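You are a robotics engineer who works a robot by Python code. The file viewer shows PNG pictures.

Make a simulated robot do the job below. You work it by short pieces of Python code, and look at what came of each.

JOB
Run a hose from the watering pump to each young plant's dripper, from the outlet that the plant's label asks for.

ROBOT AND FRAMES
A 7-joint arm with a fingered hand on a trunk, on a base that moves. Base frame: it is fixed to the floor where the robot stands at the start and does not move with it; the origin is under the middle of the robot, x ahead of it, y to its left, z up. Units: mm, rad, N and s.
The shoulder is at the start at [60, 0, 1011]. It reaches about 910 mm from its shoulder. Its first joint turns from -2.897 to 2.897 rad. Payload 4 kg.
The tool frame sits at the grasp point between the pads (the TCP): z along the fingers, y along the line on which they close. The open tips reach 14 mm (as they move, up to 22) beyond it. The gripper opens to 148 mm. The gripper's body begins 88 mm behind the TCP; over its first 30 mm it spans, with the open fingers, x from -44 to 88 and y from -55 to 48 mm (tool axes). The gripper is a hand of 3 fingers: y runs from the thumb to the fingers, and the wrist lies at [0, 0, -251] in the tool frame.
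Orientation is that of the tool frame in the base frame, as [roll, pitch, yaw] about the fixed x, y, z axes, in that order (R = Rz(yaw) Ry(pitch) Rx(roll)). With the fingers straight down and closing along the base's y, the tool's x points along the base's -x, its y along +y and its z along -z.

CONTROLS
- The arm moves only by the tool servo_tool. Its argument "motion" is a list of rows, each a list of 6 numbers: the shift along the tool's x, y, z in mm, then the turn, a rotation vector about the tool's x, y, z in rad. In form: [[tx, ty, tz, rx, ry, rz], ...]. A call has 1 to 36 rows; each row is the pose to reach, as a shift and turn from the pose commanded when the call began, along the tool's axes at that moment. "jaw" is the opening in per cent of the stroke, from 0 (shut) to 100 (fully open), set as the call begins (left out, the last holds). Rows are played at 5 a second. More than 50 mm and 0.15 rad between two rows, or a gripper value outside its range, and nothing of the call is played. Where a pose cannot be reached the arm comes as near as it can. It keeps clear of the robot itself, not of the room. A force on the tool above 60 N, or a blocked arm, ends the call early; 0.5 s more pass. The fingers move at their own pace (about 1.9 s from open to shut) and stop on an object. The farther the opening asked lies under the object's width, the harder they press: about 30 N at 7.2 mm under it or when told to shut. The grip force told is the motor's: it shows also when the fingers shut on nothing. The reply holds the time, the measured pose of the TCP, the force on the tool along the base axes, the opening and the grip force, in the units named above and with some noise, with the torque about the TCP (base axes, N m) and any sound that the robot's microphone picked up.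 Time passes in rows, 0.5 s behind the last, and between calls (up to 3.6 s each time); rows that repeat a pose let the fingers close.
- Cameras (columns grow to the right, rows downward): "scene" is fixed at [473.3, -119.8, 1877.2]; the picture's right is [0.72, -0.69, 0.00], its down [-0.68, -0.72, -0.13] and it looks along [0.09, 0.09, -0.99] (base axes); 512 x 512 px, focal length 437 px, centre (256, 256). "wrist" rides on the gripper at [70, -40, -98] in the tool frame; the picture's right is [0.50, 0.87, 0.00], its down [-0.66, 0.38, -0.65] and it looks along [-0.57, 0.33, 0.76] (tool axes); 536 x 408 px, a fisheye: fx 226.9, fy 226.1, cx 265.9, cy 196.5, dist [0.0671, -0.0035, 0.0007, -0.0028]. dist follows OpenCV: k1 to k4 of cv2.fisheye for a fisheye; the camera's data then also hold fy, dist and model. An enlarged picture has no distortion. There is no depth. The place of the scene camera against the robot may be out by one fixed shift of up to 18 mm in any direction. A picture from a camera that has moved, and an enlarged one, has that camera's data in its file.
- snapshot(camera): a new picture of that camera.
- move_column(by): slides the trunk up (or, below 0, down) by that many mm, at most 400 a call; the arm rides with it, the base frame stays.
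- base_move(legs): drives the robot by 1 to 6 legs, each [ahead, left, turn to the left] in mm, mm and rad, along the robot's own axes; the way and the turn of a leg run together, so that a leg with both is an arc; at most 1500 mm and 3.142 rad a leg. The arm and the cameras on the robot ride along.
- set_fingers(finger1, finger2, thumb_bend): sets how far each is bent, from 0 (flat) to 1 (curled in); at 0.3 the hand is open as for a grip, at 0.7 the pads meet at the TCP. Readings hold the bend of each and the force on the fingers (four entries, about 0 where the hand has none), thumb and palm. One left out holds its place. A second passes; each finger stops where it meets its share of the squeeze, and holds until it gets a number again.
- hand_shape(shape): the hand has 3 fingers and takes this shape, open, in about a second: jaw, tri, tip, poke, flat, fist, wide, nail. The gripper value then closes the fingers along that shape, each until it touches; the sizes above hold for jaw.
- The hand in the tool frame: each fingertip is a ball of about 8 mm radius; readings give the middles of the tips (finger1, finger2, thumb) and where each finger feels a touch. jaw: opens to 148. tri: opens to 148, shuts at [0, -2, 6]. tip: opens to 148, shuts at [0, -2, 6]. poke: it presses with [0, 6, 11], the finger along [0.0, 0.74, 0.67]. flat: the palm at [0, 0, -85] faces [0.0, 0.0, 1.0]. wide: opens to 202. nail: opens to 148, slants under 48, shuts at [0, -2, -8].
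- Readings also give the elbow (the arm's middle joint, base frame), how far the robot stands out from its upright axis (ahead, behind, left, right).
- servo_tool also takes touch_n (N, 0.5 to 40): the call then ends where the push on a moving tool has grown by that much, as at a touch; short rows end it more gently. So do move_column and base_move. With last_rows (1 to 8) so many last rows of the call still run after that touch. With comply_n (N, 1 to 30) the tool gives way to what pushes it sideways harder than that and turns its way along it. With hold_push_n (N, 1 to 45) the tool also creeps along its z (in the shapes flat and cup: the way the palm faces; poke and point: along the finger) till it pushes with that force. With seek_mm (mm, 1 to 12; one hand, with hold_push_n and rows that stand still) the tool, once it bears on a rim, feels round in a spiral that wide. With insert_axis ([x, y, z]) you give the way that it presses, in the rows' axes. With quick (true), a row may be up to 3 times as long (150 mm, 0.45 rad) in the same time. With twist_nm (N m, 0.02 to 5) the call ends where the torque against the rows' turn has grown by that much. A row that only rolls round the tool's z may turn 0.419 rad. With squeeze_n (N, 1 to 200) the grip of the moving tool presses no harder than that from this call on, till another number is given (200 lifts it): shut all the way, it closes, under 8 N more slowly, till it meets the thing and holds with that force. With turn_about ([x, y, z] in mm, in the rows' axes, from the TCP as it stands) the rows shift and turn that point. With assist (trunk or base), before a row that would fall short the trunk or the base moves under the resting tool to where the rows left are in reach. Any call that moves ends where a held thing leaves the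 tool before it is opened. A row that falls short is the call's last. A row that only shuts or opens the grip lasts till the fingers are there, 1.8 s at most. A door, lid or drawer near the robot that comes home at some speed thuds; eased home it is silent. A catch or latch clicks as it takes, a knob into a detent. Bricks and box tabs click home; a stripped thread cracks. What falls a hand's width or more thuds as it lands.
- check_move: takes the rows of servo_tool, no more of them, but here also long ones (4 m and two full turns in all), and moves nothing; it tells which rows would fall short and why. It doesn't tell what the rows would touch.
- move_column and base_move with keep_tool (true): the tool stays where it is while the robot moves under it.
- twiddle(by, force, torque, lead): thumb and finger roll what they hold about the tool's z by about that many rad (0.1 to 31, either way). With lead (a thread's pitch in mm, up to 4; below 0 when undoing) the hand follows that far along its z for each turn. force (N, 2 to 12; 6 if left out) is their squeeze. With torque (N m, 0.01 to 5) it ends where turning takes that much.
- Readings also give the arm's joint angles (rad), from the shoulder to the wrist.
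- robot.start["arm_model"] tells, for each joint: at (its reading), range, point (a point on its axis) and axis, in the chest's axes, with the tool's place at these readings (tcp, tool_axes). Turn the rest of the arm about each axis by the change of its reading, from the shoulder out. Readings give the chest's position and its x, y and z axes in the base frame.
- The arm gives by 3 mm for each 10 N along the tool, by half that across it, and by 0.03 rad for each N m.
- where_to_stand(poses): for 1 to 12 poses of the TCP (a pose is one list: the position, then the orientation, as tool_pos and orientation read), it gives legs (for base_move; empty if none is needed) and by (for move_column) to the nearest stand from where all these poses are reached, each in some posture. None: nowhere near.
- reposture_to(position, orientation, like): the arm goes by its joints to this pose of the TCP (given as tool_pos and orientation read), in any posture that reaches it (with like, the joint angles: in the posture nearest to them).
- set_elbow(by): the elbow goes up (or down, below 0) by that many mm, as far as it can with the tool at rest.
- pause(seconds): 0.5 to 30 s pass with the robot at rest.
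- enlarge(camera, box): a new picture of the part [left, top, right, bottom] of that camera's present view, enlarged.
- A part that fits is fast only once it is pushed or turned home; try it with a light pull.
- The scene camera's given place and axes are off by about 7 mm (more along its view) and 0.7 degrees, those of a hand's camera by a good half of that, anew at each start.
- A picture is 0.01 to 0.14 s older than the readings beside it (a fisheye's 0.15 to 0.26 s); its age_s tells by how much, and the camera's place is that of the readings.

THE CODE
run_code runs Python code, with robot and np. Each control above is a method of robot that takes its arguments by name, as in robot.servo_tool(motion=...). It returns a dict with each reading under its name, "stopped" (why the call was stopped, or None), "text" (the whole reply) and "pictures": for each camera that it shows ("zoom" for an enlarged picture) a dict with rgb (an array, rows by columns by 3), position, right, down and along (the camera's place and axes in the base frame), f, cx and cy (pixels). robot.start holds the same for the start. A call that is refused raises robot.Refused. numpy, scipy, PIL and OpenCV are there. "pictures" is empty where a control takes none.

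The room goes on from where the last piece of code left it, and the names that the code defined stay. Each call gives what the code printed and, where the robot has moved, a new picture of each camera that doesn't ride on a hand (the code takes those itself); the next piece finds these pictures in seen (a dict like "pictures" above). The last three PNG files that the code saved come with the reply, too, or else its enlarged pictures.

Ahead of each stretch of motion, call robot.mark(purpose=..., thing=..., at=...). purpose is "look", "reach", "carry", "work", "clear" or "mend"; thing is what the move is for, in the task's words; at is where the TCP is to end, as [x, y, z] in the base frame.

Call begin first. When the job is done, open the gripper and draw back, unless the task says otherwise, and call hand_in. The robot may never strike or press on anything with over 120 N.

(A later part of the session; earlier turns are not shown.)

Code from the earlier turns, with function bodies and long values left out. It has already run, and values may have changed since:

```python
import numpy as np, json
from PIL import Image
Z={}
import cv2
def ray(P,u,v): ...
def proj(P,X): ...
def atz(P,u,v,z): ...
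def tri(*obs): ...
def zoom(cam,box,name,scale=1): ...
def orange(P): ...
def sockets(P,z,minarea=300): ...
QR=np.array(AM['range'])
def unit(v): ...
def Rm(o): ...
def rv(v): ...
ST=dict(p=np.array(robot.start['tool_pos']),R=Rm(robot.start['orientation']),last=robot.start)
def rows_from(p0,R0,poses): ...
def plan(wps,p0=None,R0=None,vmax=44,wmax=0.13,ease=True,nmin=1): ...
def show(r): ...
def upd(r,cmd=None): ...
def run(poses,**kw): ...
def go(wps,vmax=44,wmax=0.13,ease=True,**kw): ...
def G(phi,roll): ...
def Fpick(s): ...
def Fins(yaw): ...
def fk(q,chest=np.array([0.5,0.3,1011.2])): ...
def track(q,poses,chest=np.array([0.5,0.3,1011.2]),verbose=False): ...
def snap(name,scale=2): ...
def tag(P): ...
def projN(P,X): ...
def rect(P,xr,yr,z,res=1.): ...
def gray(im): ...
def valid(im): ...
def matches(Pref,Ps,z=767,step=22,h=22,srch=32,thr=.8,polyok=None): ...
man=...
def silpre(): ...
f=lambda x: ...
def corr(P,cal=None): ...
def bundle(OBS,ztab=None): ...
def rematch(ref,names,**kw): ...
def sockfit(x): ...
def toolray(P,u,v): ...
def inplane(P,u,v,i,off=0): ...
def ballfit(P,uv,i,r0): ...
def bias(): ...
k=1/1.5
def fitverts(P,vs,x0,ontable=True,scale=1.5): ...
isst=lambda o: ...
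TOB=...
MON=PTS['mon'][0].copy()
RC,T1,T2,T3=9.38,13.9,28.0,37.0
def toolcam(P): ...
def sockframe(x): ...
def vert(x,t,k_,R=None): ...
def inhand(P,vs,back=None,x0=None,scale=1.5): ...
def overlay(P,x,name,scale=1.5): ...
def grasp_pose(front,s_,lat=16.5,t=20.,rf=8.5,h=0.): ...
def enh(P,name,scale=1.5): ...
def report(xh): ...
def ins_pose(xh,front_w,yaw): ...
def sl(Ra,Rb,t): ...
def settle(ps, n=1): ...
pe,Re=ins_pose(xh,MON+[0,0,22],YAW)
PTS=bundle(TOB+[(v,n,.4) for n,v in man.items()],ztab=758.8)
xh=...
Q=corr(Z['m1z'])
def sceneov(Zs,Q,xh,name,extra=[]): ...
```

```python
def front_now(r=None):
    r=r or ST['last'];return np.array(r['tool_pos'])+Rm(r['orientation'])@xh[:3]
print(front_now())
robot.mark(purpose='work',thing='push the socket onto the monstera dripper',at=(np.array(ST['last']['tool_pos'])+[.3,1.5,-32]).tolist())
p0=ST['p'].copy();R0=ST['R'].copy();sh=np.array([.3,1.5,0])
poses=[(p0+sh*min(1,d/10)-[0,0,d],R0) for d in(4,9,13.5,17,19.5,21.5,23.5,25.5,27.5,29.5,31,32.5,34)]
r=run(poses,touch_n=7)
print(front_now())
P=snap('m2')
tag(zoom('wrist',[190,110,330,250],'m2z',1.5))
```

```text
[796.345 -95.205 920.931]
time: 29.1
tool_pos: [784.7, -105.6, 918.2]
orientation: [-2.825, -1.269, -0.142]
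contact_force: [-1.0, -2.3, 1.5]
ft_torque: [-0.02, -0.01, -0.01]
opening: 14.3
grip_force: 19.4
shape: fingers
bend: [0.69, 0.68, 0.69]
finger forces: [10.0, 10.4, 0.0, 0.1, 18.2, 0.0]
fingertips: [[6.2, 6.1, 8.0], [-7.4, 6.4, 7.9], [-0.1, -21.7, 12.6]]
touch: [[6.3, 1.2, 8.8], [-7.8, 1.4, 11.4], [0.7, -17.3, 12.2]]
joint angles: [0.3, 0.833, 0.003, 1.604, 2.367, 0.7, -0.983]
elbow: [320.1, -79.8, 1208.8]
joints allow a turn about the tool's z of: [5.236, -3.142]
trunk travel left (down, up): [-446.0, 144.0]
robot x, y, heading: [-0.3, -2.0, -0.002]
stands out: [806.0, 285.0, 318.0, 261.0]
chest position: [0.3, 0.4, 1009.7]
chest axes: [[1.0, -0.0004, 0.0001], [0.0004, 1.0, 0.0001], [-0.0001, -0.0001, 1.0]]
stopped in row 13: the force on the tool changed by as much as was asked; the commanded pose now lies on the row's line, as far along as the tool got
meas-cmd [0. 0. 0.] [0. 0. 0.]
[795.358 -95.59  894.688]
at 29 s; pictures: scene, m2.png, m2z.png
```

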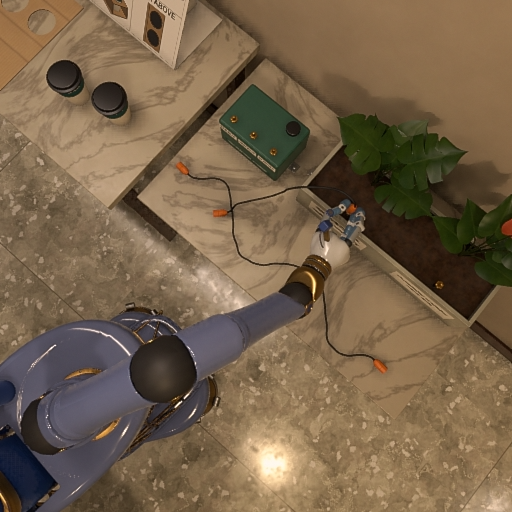

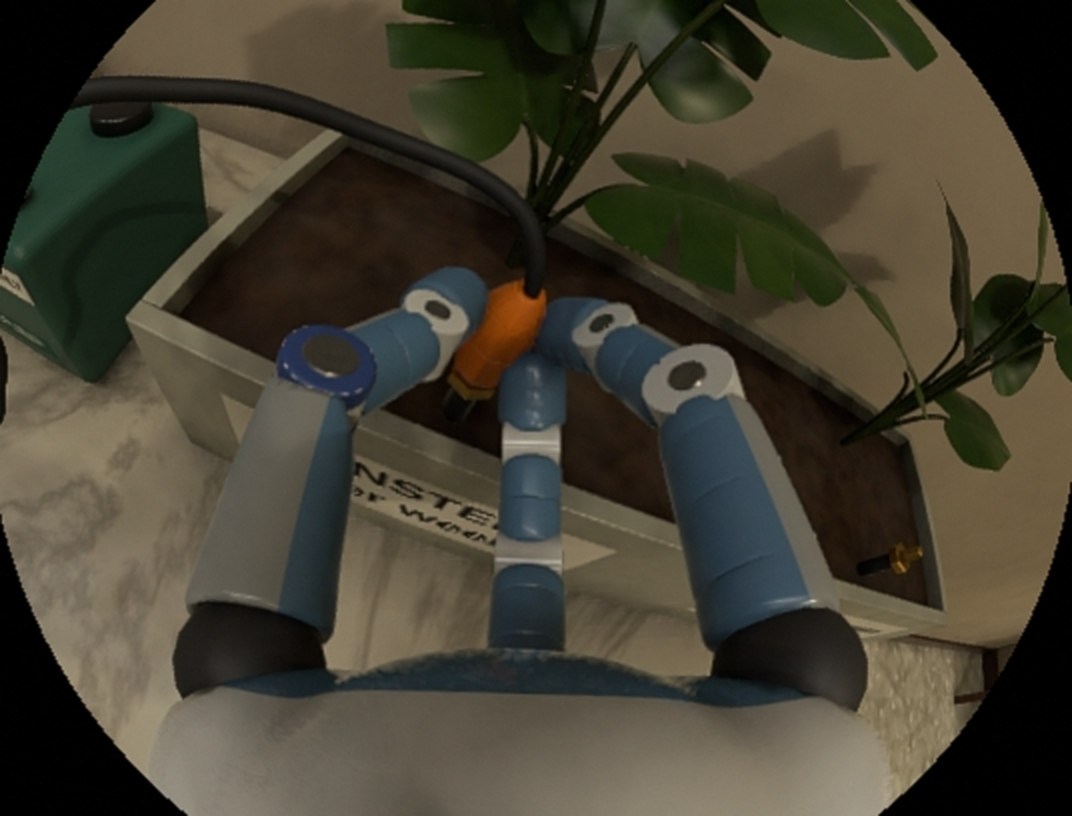

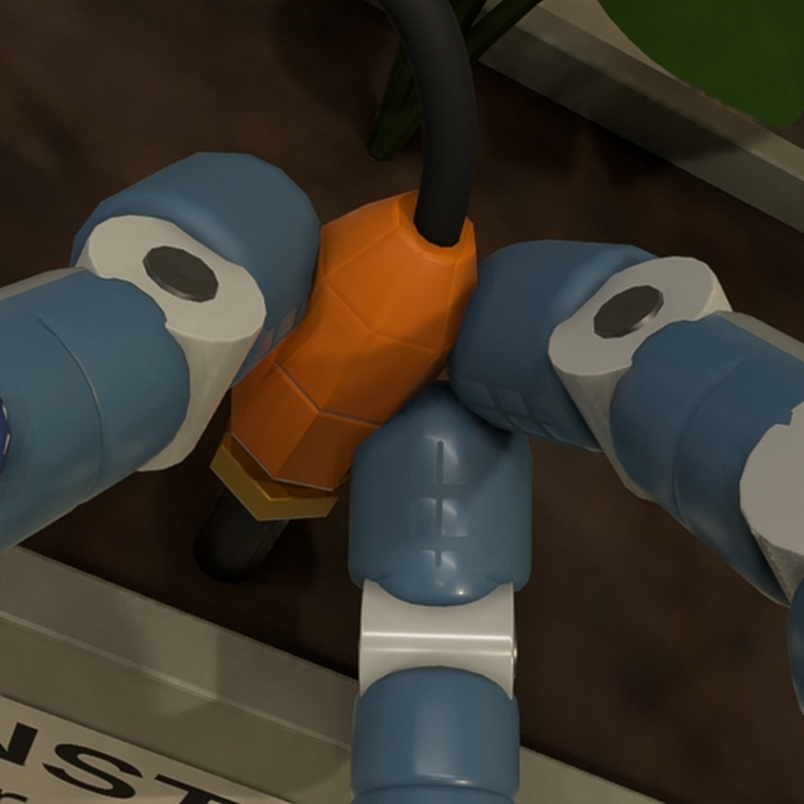

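```python
xh2=inhand(Z['m2z'],[{1:(231,429),0:(275,479),-1:(335,489)},{1:(272,361),0:(319,411),-1:(382,426)},{0:(371,334),-1:(440,349)}],back=(440,228))
# nut corners: earlier view gives their world places
Qb=corr(Z['m1b']);hz=PTS['monhex'][0][2]
HX=[atz(Qb,u*k,v*k,hz) for u,v in[(259,248),(208,373),(309,487),(457,476),(504,354)]]
print(np.array(HX),np.linalg.norm(np.array(HX)-atz(Qb,356*k,363*k,hz),axis=1))
Q=corr(Z['m2z'])
print([proj(Q,h)*1.5 for h in HX])
print('front world',Q['pt']+Q['Rt']@xh2[:3],Q['Rt']@sockframe(xh2)[0])
tag(zoom('wrist',[212,165,262,215],'m2b',1.5))
zoom('scene',[320,175,390,245],'sm2',1.5)
print(sceneov(Z['sm2'],Q,xh2,'ov',[PTS['monhex'][0]]))
```

```text
front [-16.703  -6.579  15.007] back dir [ 0.958 -0.056 -0.281] angles deg [ -3.336 -16.344  10.65 ] rms 1.3251534739350437 sd [0.892 0.309 1.074 0.007 0.012 0.016]
[[ 800.326  -85.35   889.117]
 [ 791.29   -86.427  889.117]
 [ 787.788  -94.474  889.117]
 [ 792.915 -101.666  889.117]
 [ 801.865 -100.927  889.117]] [8.997 8.755 8.744 8.925 9.192]
[array([235.12, 379.31]), array([213.695, 434.562]), array([262.142, 487.165]), array([329.877, 484.03 ]), array([349.005, 430.01 ])]
front world [792.923 -95.026 898.14 ] [ 0.008 -0.036  0.999]
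(153, 175)
at 29 s; pictures: m2b.png, sm2.png, ov.png
```

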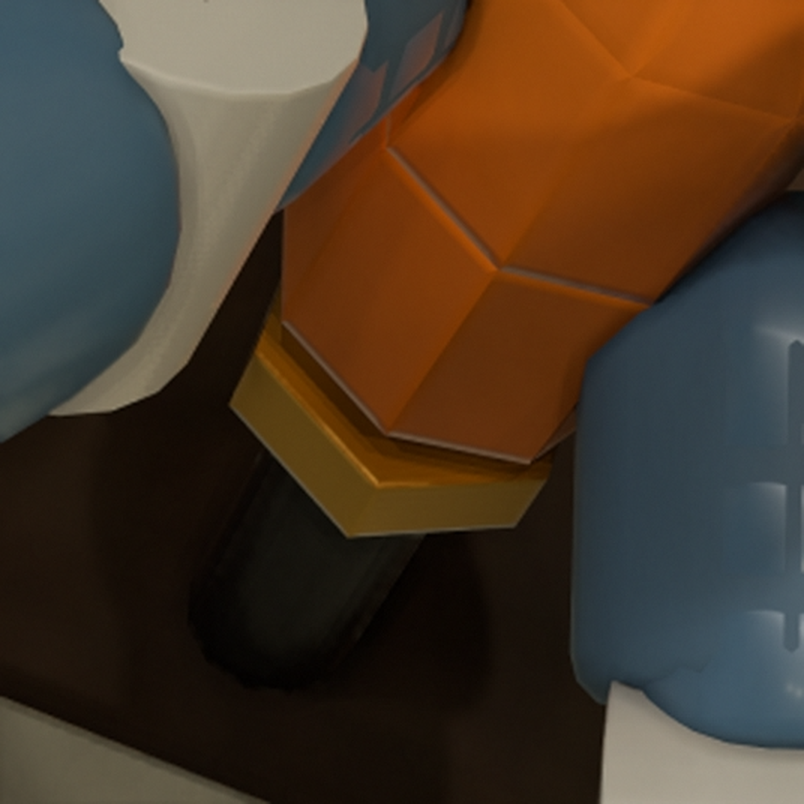

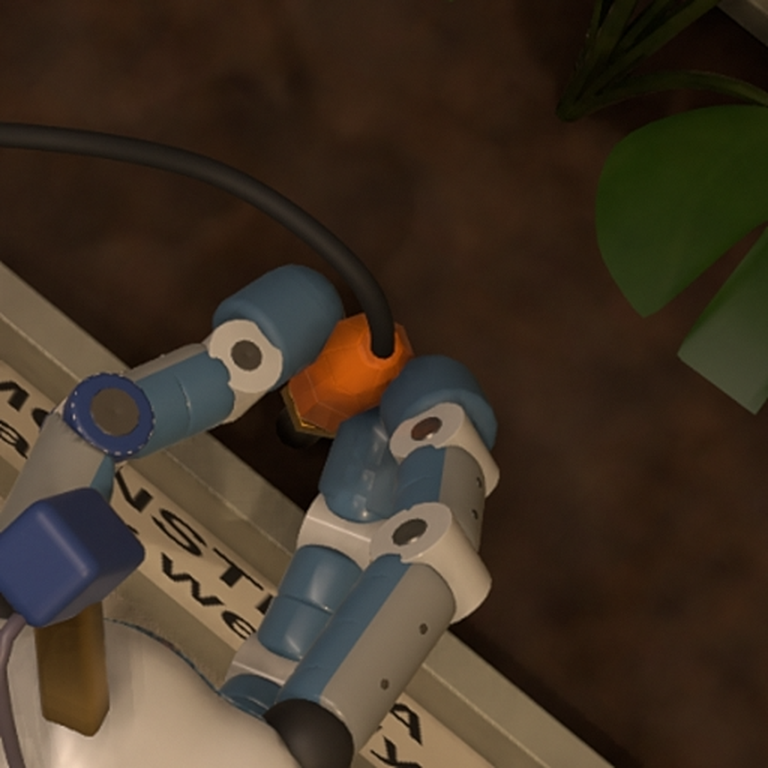

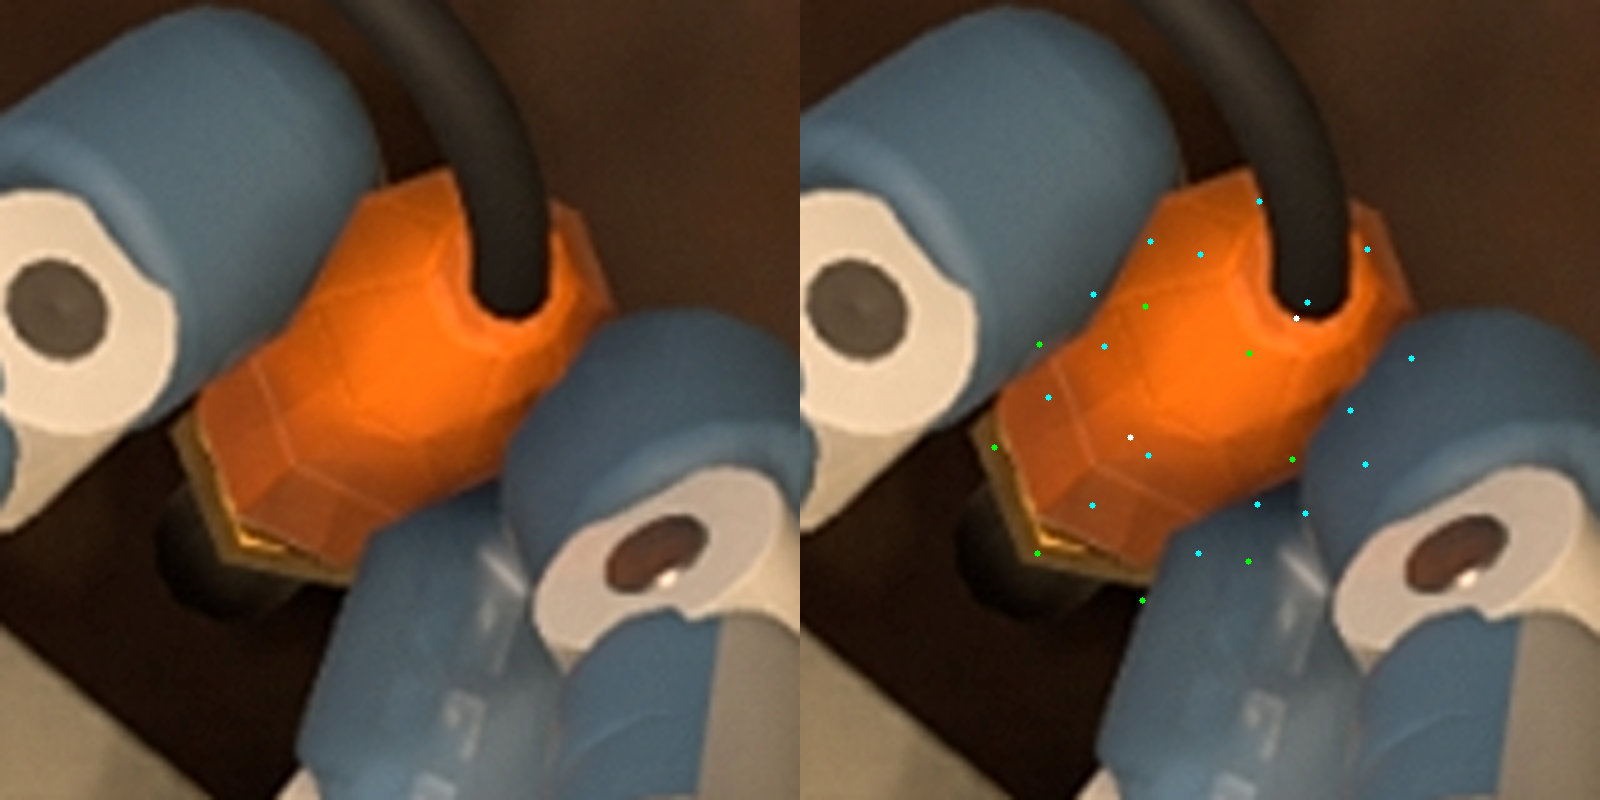

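```python
p0=ST['p'].copy();R0=ST['R'].copy()
poses=[(p0-[0,0,d],R0) for d in(2.5,5,7,9,10.5,12,13.5,15,16.5)]
r=run(poses,touch_n=20)
print(front_now())
P=snap('m3')
tag(zoom('wrist',[190,110,330,250],'m3z',1.5))
```

```text
time: 31.6
tool_pos: [785.9, -102.5, 905.0]
orientation: [-2.804, -1.276, -0.151]
contact_force: [-1.1, 0.1, 12.3]
ft_torque: [0.26, -0.15, 0.13]
opening: 14.9
grip_force: 18.4
shape: fingers
bend: [0.68, 0.71, 0.69]
finger forces: [9.4, 9.5, 0.0, 0.0, 18.2, 0.0]
fingertips: [[9.7, 6.1, 6.6], [-3.5, 6.9, 5.0], [0.2, -20.8, 12.4]]
touch: [[9.8, 1.4, 7.1], [-4.0, 2.0, 11.6], [0.1, -18.1, 10.6]]
joint angles: [0.298, 0.864, 0.002, 1.592, 2.379, 0.724, -1.0]
elbow: [330.4, -80.2, 1201.1]
joints allow a turn about the tool's z of: [5.236, -2.967]
trunk travel left (down, up): [-446.0, 144.0]
robot x, y, heading: [-0.3, -2.0, -0.002]
stands out: [805.0, 285.0, 318.0, 261.0]
chest position: [0.2, 0.1, 1009.6]
chest axes: [[1.0, 0.0, 0.0011], [0.0, 1.0, -0.0002], [-0.0011, 0.0002, 1.0]]
heard: snap
meas-cmd [1.2 3.1 3.3] [ 0.005 -0.008  0.011]
[796.63  -92.253 881.623]
at 32 s; pictures: scene, m3.png, m3z.png
```

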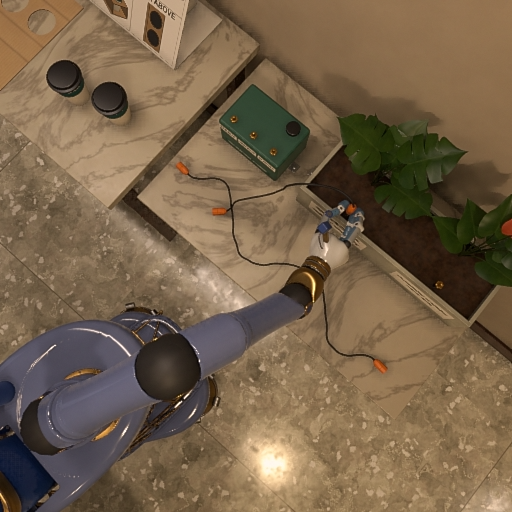

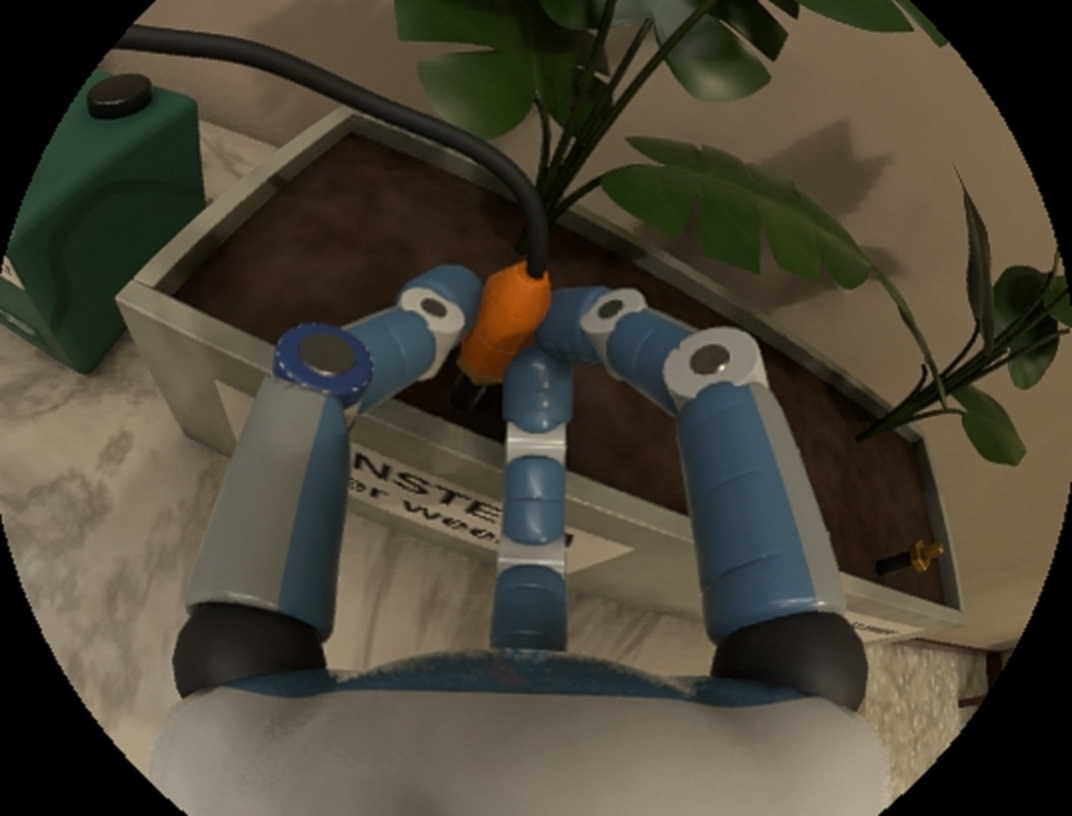

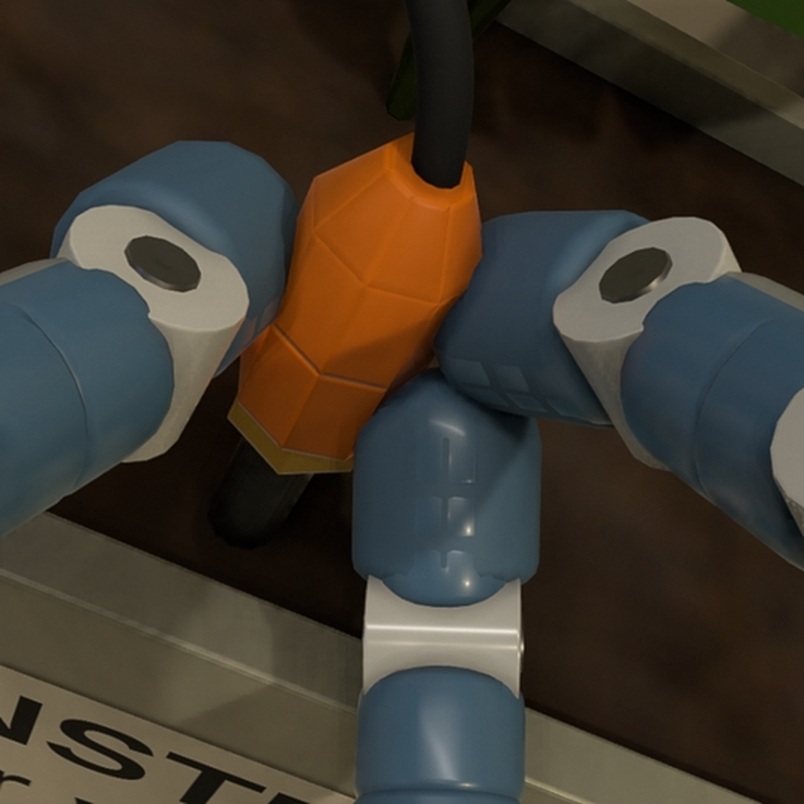

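```python
p0=ST['p'].copy();R0=ST['R'].copy()
poses=[(p0+np.array([0,1.,0])*min(1,d/10)+[0,0,d],R0) for d in(4,8,11.5,13.5,14.5)]
r=run(poses)
P=snap('m4')
tag(zoom('wrist',[190,110,330,250],'m4z',1.5))
zoom('scene',[180,170,265,255],'sS1',1.5)
for s__ in sockets(corr(Z['sS1']),768.2): print(s__)
```

```text
time: 33.6
tool_pos: [784.9, -103.9, 907.9]
orientation: [-2.85, -1.257, -0.116]
contact_force: [-0.9, -4.6, -8.8]
ft_torque: [-0.17, 0.08, 0.0]
opening: 14.2
grip_force: 20.8
shape: fingers
bend: [0.69, 0.7, 0.68]
finger forces: [13.2, 10.3, 0.1, 0.0, 18.4, 0.0]
fingertips: [[7.6, 4.3, 6.8], [-6.9, 5.9, 5.3], [-0.3, -22.7, 11.8]]
touch: [[7.2, -0.4, 6.5], [-6.7, 1.2, 13.3], [0.5, -18.8, 11.8]]
joint angles: [0.295, 0.843, -0.002, 1.599, 2.367, 0.693, -0.986]
elbow: [323.3, -80.6, 1205.2]
joints allow a turn about the tool's z of: [5.236, -3.142]
trunk travel left (down, up): [-446.0, 144.0]
robot x, y, heading: [-0.3, -2.0, -0.002]
stands out: [805.0, 285.0, 317.0, 261.0]
chest position: [0.0, -0.2, 1011.3]
chest axes: [[1.0, -0.0002, -0.0008], [0.0002, 1.0, 0.0004], [0.0008, -0.0004, 1.0]]
meas-cmd [ 0.2  0.7 -8.3] [-0.006  0.013  0.002]
{'c': array([596.215, 280.596]), 's': array([ 0.587, -0.81 ]), 't': (np.float64(-13.306307185919083), np.float64(10.717666404535048)), 'w': (np.float64(-6.768082932853195), np.float64(7.066159474514911))}
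{'c': array([588.963, 141.336]), 's': array([-0.766,  0.642]), 't': (np.float64(-19.44475131351279), np.float64(17.435988690195853)), 'w': (np.float64(-9.668662864970493), np.float64(9.732920624143482))}
at 34 s; pictures: scene, m4.png, m4z.png, sS1.png
```

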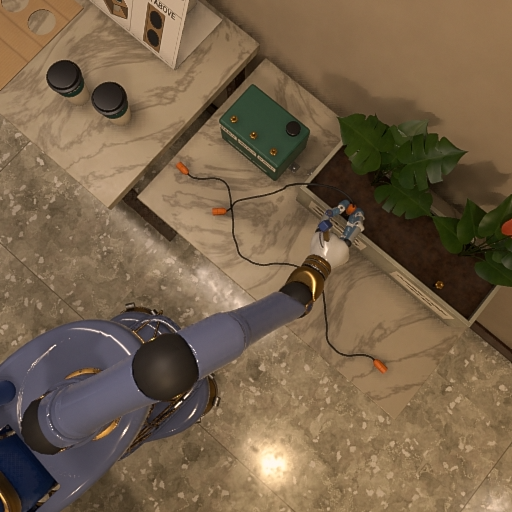

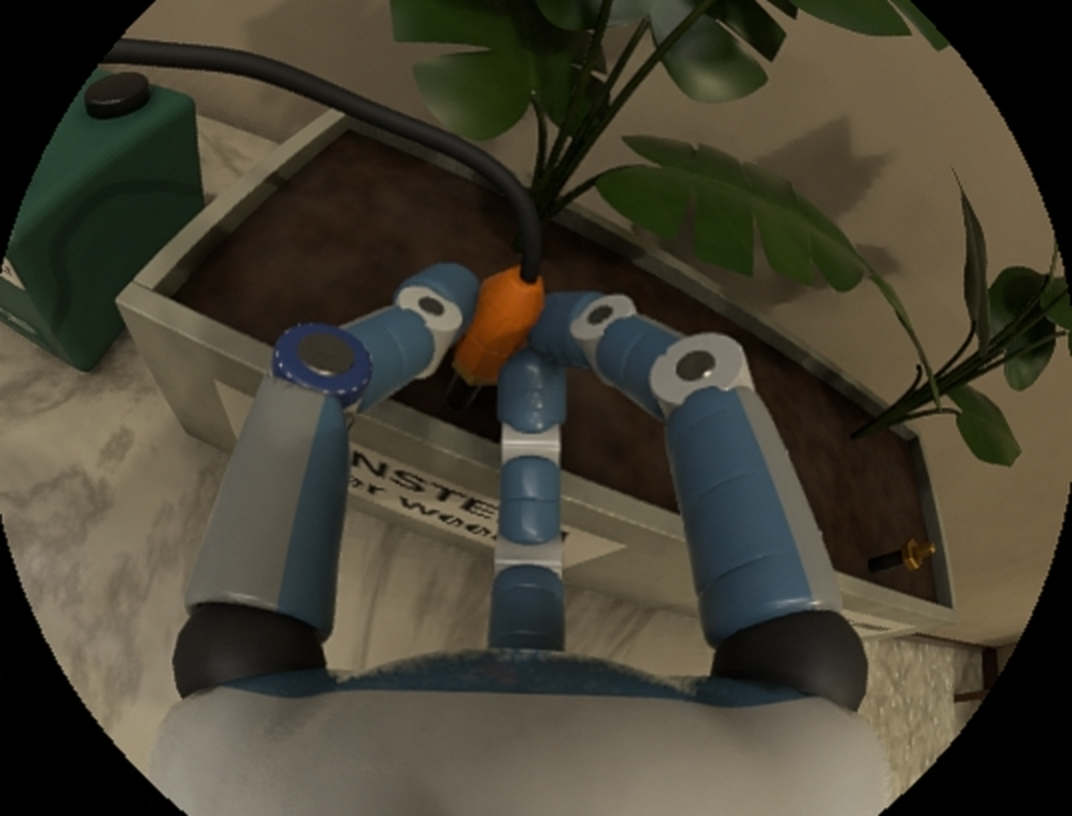

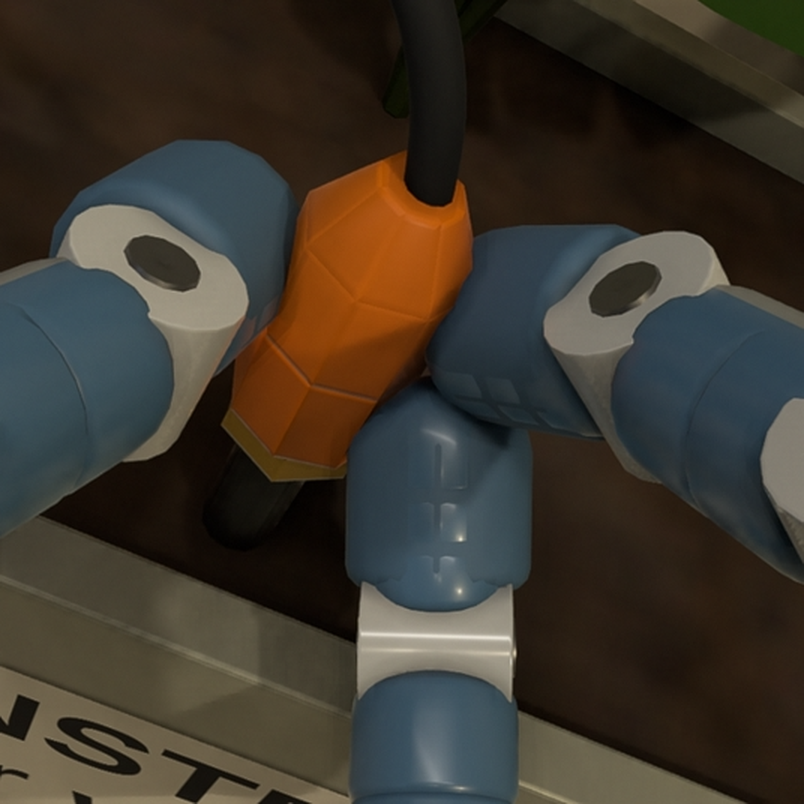

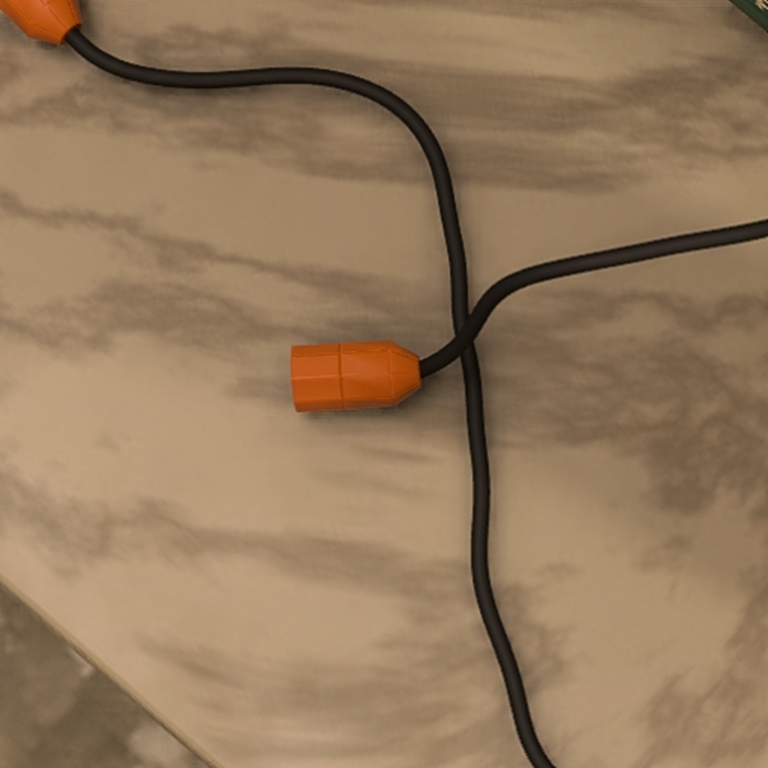

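```python
robot.mark(purpose='clear',thing='socket on the monstera dripper',at=[720,-122,935])
r=robot.set_fingers(thumb_bend=.52);upd(r);print(r['tool_pos'],r['contact_force'],r['fingertips'])
s1=[s for s in sockets(corr(Z['sS1']),768.2) if s['t'][1]>15][0]
S1s=np.r_[s1['s'],0];S1f=np.r_[s1['c'],768.2]+S1s*17.5
pg,Rg=grasp_pose(S1f,S1s,lat=19.,t=20.5)
p0=ST['p'].copy();R0=ST['R'].copy();zt=R0[:,2];yt=R0[:,1]
w1=p0-zt*14+yt*5;w2=p0-zt*60+yt*6
ps=plan([(w1,R0),(w2,R0),(np.array([640,-50,945.]),sl(R0,Rg,.35)),(np.array([585,85,915.]),sl(R0,Rg,.85)),(pg+[0,0,70],Rg),(pg+[0,0,14],Rg)])
ps=settle(ps)
print(len(ps),pg,track(r['joint angles'],ps))
c=robot.check_move(motion=rows_from(ST['p'],ST['R'],ps));print(c['text'])
q=np.array(r['joint angles'])
for pp in ps:
    q,mx,w_,el=track(q,[pp]);print(pp[0].round(),q.round(2),mx)
```

```text
meas-cmd [ 0.5 -0.2 -3.5] [-0.004  0.007  0.002]
[785.2, -104.8, 912.7] [0.1, -5.8, -2.2] [[7.2, 2.7, 5.3], [-8.5, 3.7, 5.0], [-0.9, -53.9, 8.2]]
20 [582.868 126.921 776.508] (array([ 0.341,  1.104,  0.898,  1.285,  2.553, -1.197, -0.355]), np.float64(0.7), np.float64(0.0001), array([ 363.,  -77., 1143.]))
every row is in reach
fingertips at the last pose, as now bent (base frame): [[584.0, 122.0, 782.0], [572.0, 131.0, 785.0], [615.0, 171.0, 782.0]]
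[ 774. -111.  919.] [ 0.31  0.81 -0.01  1.64  2.36  0.72 -0.99] 0.04
[ 745. -119.  928.] [ 0.34  0.74 -0.02  1.76  2.35  0.77 -1.  ] 0.11
[ 712. -119.  936.] [ 0.35  0.63 -0.02  1.88  2.32  0.72 -0.95] 0.12
[ 689. -108.  940.] [ 0.33  0.53 -0.    1.94  2.27  0.57 -0.83] 0.15
[670. -90. 943.] [ 0.32  0.45  0.04  1.98  2.18  0.41 -0.67] 0.17
[653. -70. 944.] [ 0.41  0.39  0.21  1.99  1.95  0.21 -0.38] 0.29
[640. -50. 945.] [ 0.9   0.5   0.91  1.97  1.99 -0.18 -0.47] 0.7
[629. -32. 944.] [ 0.94  0.55  1.05  1.92  2.14 -0.39 -0.56] 0.21
[617. -13. 942.] [ 0.91  0.58  1.1   1.87  2.25 -0.56 -0.58] 0.17
[607.   8. 939.] [ 0.84  0.6   1.11  1.8   2.34 -0.71 -0.56] 0.15
[598.  29. 934.] [ 0.76  0.64  1.09  1.73  2.41 -0.84 -0.54] 0.14
[591.  50. 928.] [ 0.67  0.69  1.07  1.64  2.46 -0.97 -0.5 ] 0.13
[587.  71. 921.] [ 0.58  0.75  1.04  1.54  2.52 -1.09 -0.46] 0.12
[584.  93. 909.] [ 0.49  0.83  1.01  1.42  2.56 -1.21 -0.42] 0.11
[583. 118. 876.] [ 0.4   0.94  0.97  1.33  2.58 -1.26 -0.37] 0.11
[583. 127. 835.] [ 0.35  1.04  0.93  1.26  2.59 -1.28 -0.36] 0.1
[583. 127. 803.] [ 0.34  1.08  0.91  1.28  2.56 -1.22 -0.36] 0.06
[583. 127. 794.] [ 0.34  1.1   0.9   1.28  2.56 -1.2  -0.36] 0.02
[583. 127. 791.] [ 0.34  1.1   0.9   1.28  2.55 -1.2  -0.36] 0.0
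[583. 127. 791.] [ 0.34  1.1   0.9   1.28  2.55 -1.2  -0.36] 0.0
at 35 s; pictures: scene
```

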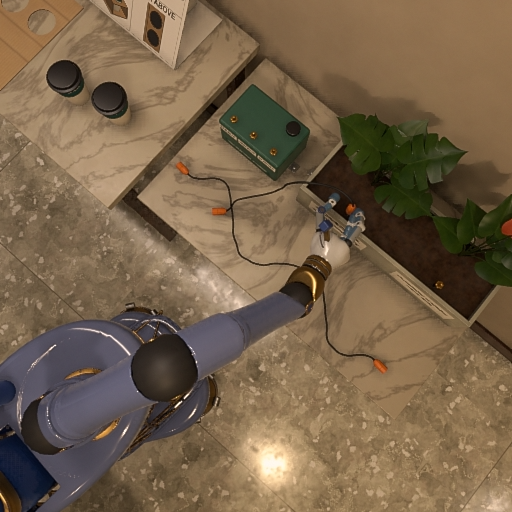

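```python
ST['R']=Re.copy();ST['p']=ST['p']+[0,2,0]
def jcost(q,ps):
    q=np.array(q,float);c=0;mx=0;Q=[q]
    for pp in ps:
        qn,_,w_,_=track(q,[pp]);d=qn-q;c+=np.sum(d**2)+100*w_;mx=max(mx,np.abs(d).max());q=qn;Q.append(q)
        c+=np.sum(np.maximum(0,np.abs(q-QR.mean(1))-(QR[:,1]-QR[:,0])/2+.2)**2)*5
    return c,mx,np.array(Q)
p0=ST['p'].copy();R0=ST['R'].copy();zt=R0[:,2];yt=R0[:,1]
w1=p0-zt*12+yt*7;w2=p0-zt*55+yt*8
def mk(x):
    return settle(plan([(w1,R0),(w2,R0),(np.array([640,-50,945.]),rv(x[:3])@sl(R0,Rg,.35)),(np.array([585,85,915.]),rv(x[3:])@sl(R0,Rg,.85)),(pg+[0,0,70],Rg),(pg+[0,0,14],Rg)]))
q=np.array(ST['last']['joint angles']);rng=np.random.default_rng(0)
bx=np.zeros(6);bc=jcost(q,mk(bx))[0]
for it in range(70):
    x=bx+rng.normal(size=6)*[.1,.1,.1,.04,.04,.04]*(1 if it<40 else .5);ps=mk(x);c_=jcost(q,ps)[0]+.02*(len(ps)-20)
    if c_<bc:bc,bx=c_,x
ps=mk(bx);c_,mx,Qs=jcost(q,ps);print(bx,c_,mx);print(Qs.round(2))
WK=PTS['wk'][0];DL=PTS['dl'][0]
nxt=[ins_pose(xh,WK+[0,0,22],-.5),grasp_pose(np.array([598,308,768.]),[0,1,0]),ins_pose(xh,DL+[0,0,22],-.5)]
c=robot.check_move(motion=rows_from(ST['p'],ST['R'],ps+nxt));print(c['text'])
```

```text
[-0.049  0.138 -0.157 -0.086 -0.063  0.071] 1.1176909255593426 0.43852746628532235
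[[ 0.3   0.84 -0.    1.6   2.37  0.7  -0.98]
 [ 0.32  0.82 -0.    1.63  2.34  0.72 -0.97]
 [ 0.35  0.75 -0.01  1.75  2.33  0.77 -0.99]
 [ 0.34  0.64 -0.02  1.86  2.33  0.7  -0.95]
 [ 0.31  0.55 -0.01  1.91  2.31  0.54 -0.86]
 [ 0.29  0.47  0.02  1.94  2.27  0.37 -0.73]
 [ 0.34  0.42  0.14  1.94  2.13  0.16 -0.53]
 [ 0.63  0.44  0.58  1.92  2.06 -0.13 -0.47]
 [ 0.69  0.46  0.73  1.87  2.22 -0.35 -0.55]
 [ 0.69  0.48  0.82  1.82  2.34 -0.53 -0.6 ]
 [ 0.65  0.51  0.85  1.77  2.43 -0.69 -0.61]
 [ 0.57  0.55  0.86  1.7   2.5  -0.83 -0.58]
 [ 0.49  0.61  0.86  1.62  2.55 -0.97 -0.54]
 [ 0.41  0.7   0.85  1.51  2.6  -1.09 -0.52]
 [ 0.36  0.79  0.84  1.41  2.65 -1.17 -0.47]
 [ 0.31  0.89  0.82  1.32  2.69 -1.23 -0.44]
 [ 0.3   0.98  0.8   1.26  2.71 -1.24 -0.43]
 [ 0.29  1.03  0.78  1.28  2.69 -1.18 -0.43]
 [ 0.29  1.04  0.77  1.28  2.68 -1.16 -0.43]
 [ 0.29  1.05  0.77  1.28  2.68 -1.16 -0.43]
 [ 0.29  1.05  0.77  1.28  2.68 -1.16 -0.43]]
every row is in reach
fingertips at the last pose, as now bent (base frame): [[751.0, 251.0, 936.0], [748.0, 253.0, 922.0], [781.0, 300.0, 933.0]]
at 35 s; pictures: scene
```

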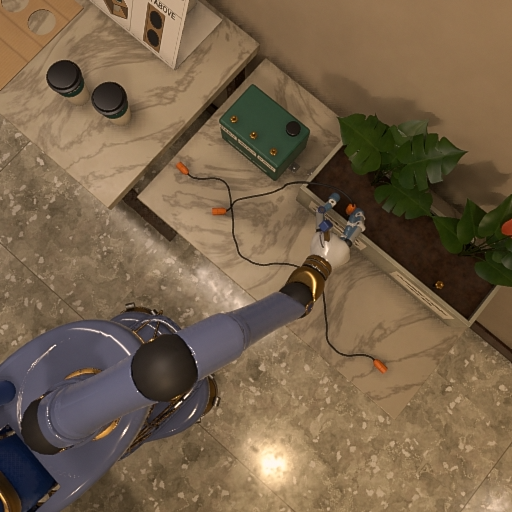

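```python
robot.mark(purpose='reach',thing='short hose, pump end',at=pg.tolist())
r=run(ps)
P=snap('s1')
tag(zoom('wrist',[180,80,320,220],'s1z',1.5))
```

```text
time: 35.5
tool_pos: [768.5, -112.2, 919.6]
orientation: [-2.835, -1.266, -0.129]
contact_force: [-0.1, 0.3, -0.1]
ft_torque: [-0.03, 0.0, -0.01]
opening: 33.1
grip_force: 0.1
shape: fingers
bend: [0.69, 0.7, 0.52]
finger forces: [0.0, 0.1, 0.0, 0.1, 0.0, 0.0]
fingertips: [[8.2, 3.5, 7.2], [-6.9, 4.0, 6.2], [0.0, -43.9, 7.0]]
joint angles: [0.314, 0.799, -0.01, 1.66, 2.349, 0.731, -0.983]
elbow: [312.6, -83.0, 1219.2]
joints allow a turn about the tool's z of: [5.236, -3.142]
trunk travel left (down, up): [-446.0, 144.0]
robot x, y, heading: [-0.3, -2.0, -0.002]
stands out: [788.0, 285.0, 318.0, 261.0]
chest position: [-1.1, -0.7, 1010.6]
chest axes: [[1.0, 0.0001, 0.0008], [-0.0001, 1.0, 0.0002], [-0.0008, -0.0002, 1.0]]
stopped in row 3: the held thing left the tool; the commanded pose is now the measured one
meas-cmd [0. 0. 0.] [0. 0. 0.]
at 37 s; pictures: scene, s1.png, s1z.png
```

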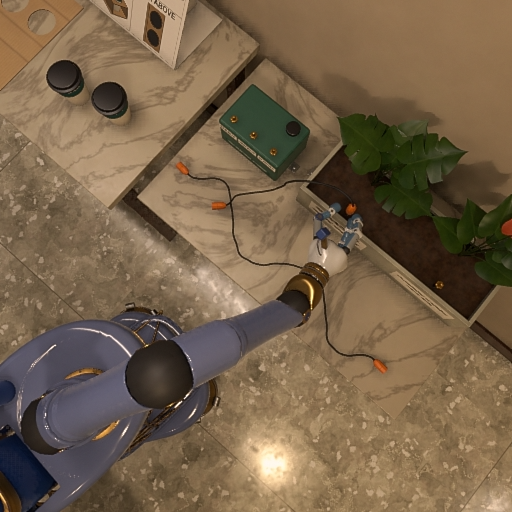

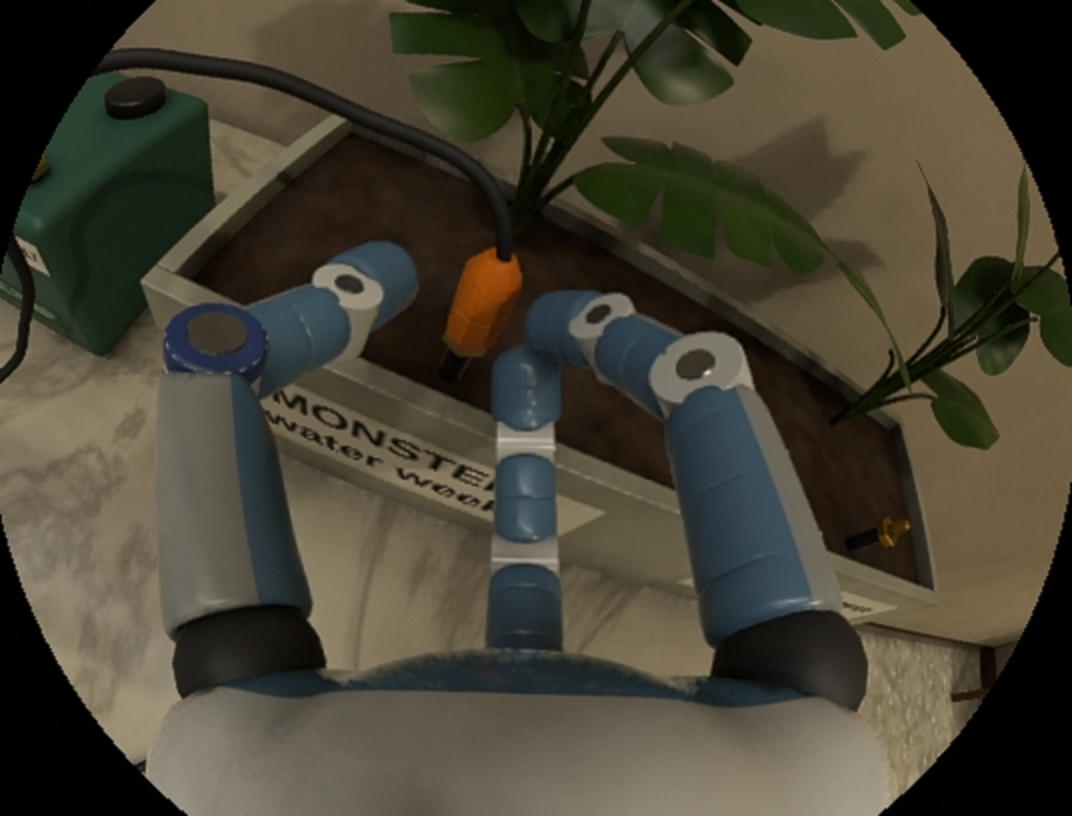

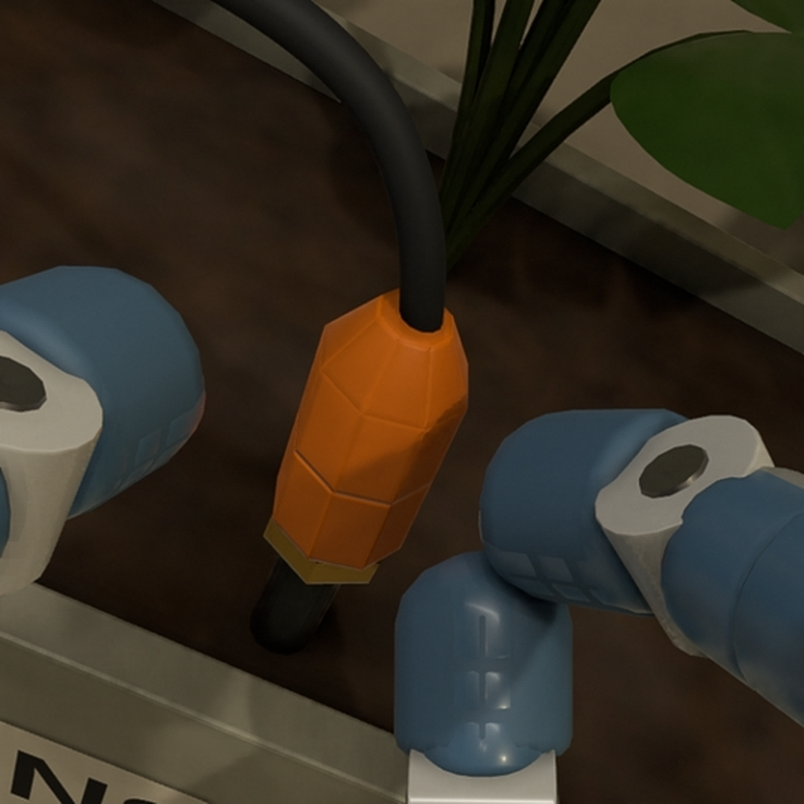

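```python
zoom('scene',[180,165,265,250],'sS1',1.5)
for s__ in sockets(corr(Z['sS1']),768.2): print(s__)
zoom('scene',[200,130,370,300],'sS1w',1.5)
```

```text
{'c': array([598.723, 286.183]), 's': array([-0.105, -0.995]), 't': (np.float64(-16.92158204070726), np.float64(15.406625475064082)), 'w': (np.float64(-9.531534336785088), np.float64(10.310145776747639))}
{'c': array([604.888, 161.003]), 's': array([-0.769,  0.64 ]), 't': (np.float64(-19.483499081845938), np.float64(17.458190028373128)), 'w': (np.float64(-9.400475704321538), np.float64(9.638866345826788))}
at 40 s; pictures: sS1.png, sS1w.png
```

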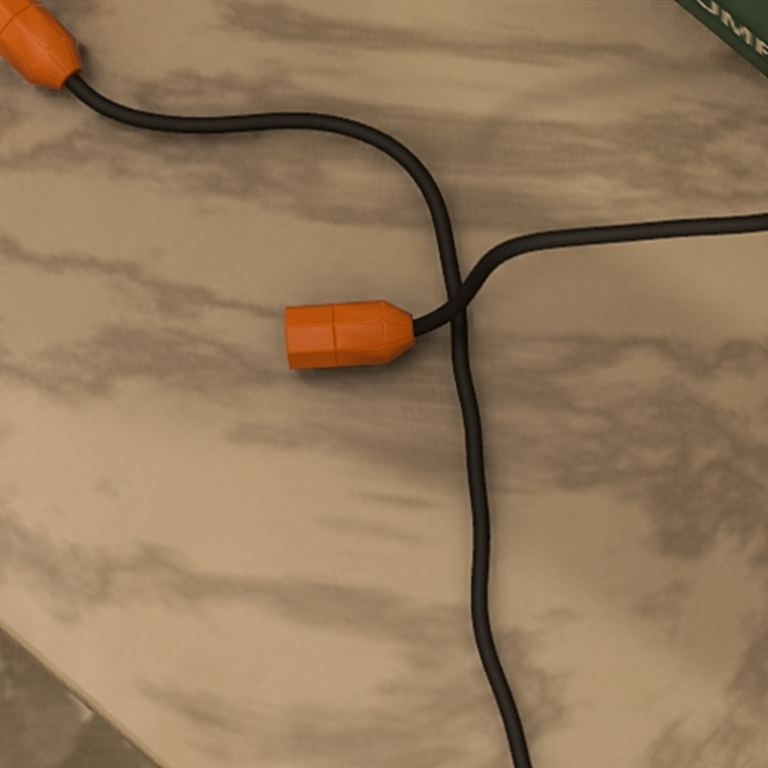

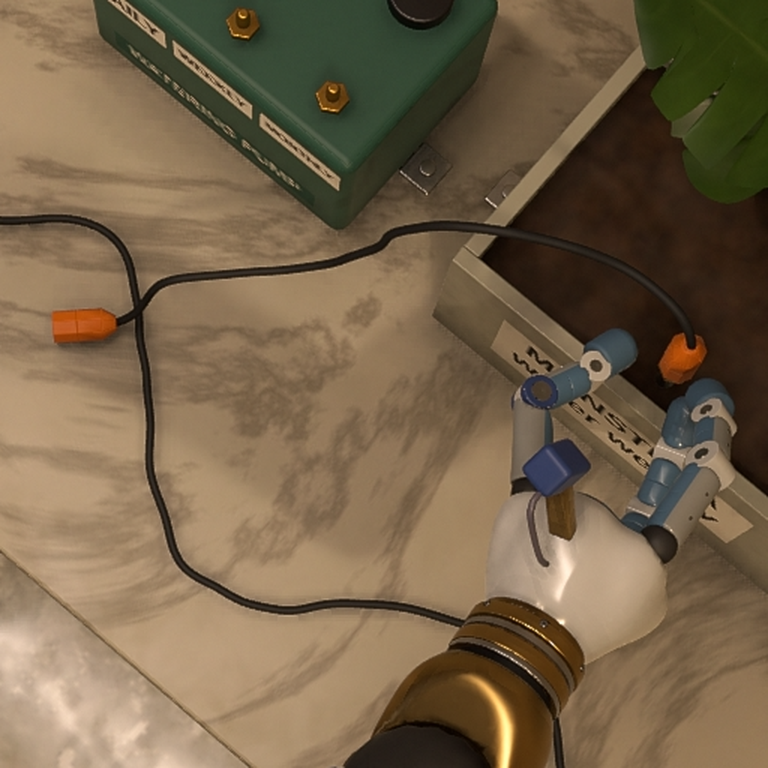

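```python
zoom('scene',[170,155,255,240],'sS1',1.5)
ss=sockets(corr(Z['sS1']),768.2);print(ss)
s1=min(ss,key=lambda s:s['c'][1])
S1s=np.r_[s1['s'],0];S1f=np.r_[s1['c'],768.2]+S1s*17.5
pg,Rg=grasp_pose(S1f,S1s,lat=19.,t=20.5)
p0=ST['p'].copy();R0=ST['R'].copy();zt=R0[:,2]
def mk(x):
    return settle(plan([(p0-zt*40,R0),(np.array([640,-45,945.]),rv(x[:3])@sl(R0,Rg,.35)),(np.array([595,100,915.]),rv(x[3:])@sl(R0,Rg,.85)),(pg+[0,0,70],Rg),(pg+[0,0,16],Rg)]))
ps=mk(bx);c_,mx,Qs=jcost(ST['last']['joint angles'],ps);print(pg,len(ps),c_,mx,Qs[-1])
c=robot.check_move(motion=rows_from(ST['p'],ST['R'],ps+nxt));print(c['text'])
if 'every row' in c['text']:
    robot.mark(purpose='reach',thing='short hose, pump end',at=pg.tolist())
    r=run(ps)
    P=snap('s1')
    tag(zoom('wrist',[180,80,320,220],'s1z',1.5))
```

```text
[{'c': array([598.328, 291.886]), 's': array([-0.006,  1.   ]), 't': (np.float64(-20.902779643145834), np.float64(19.01057628365459)), 'w': (np.float64(-9.286295472342895), np.float64(9.334624615227847))}, {'c': array([604.945, 160.975]), 's': array([-0.767,  0.642]), 't': (np.float64(-19.348918542895824), np.float64(17.534366749098407)), 'w': (np.float64(-9.491056203326606), np.float64(9.635188936326825))}]
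[598.863 146.555 776.508] 20 1.1056964906574693 0.37243619415911267 [ 0.204  1.084  0.733  1.166  2.709 -1.205 -0.437]
every row is in reach
fingertips at the last pose, as now bent (base frame): [[750.0, 250.0, 939.0], [746.0, 253.0, 925.0], [770.0, 291.0, 935.0]]
time: 44.1
tool_pos: [599.9, 146.8, 791.3]
orientation: [-3.107, 0.263, -0.699]
contact_force: [-0.9, 0.2, 0.2]
ft_torque: [-0.03, -0.01, 0.0]
opening: 31.0
grip_force: 0.1
shape: fingers
bend: [0.69, 0.7, 0.52]
finger forces: [0.1, 0.1, 0.0, 0.0, 0.1, 0.0]
fingertips: [[8.2, 3.5, 7.2], [-6.9, 4.0, 6.2], [0.4, -41.0, 6.4]]
joint angles: [0.278, 1.157, 0.918, 1.162, 2.531, -1.257, -0.346]
elbow: [368.8, -60.9, 1124.1]
joints allow a turn about the tool's z of: [3.491, -2.793]
trunk travel left (down, up): [-446.0, 144.0]
robot x, y, heading: [-0.3, -2.0, -0.002]
stands out: [725.0, 285.0, 318.0, 261.0]
chest position: [0.2, -0.2, 1009.2]
chest axes: [[1.0, 0.0, -0.0001], [0.0, 1.0, 0.0], [0.0001, 0.0, 1.0]]
meas-cmd [ 1.037  0.245 -1.208] [ 0.001  0.001 -0.002]
at 44 s; pictures: scene, sS1.png, s1.png, s1z.png
```

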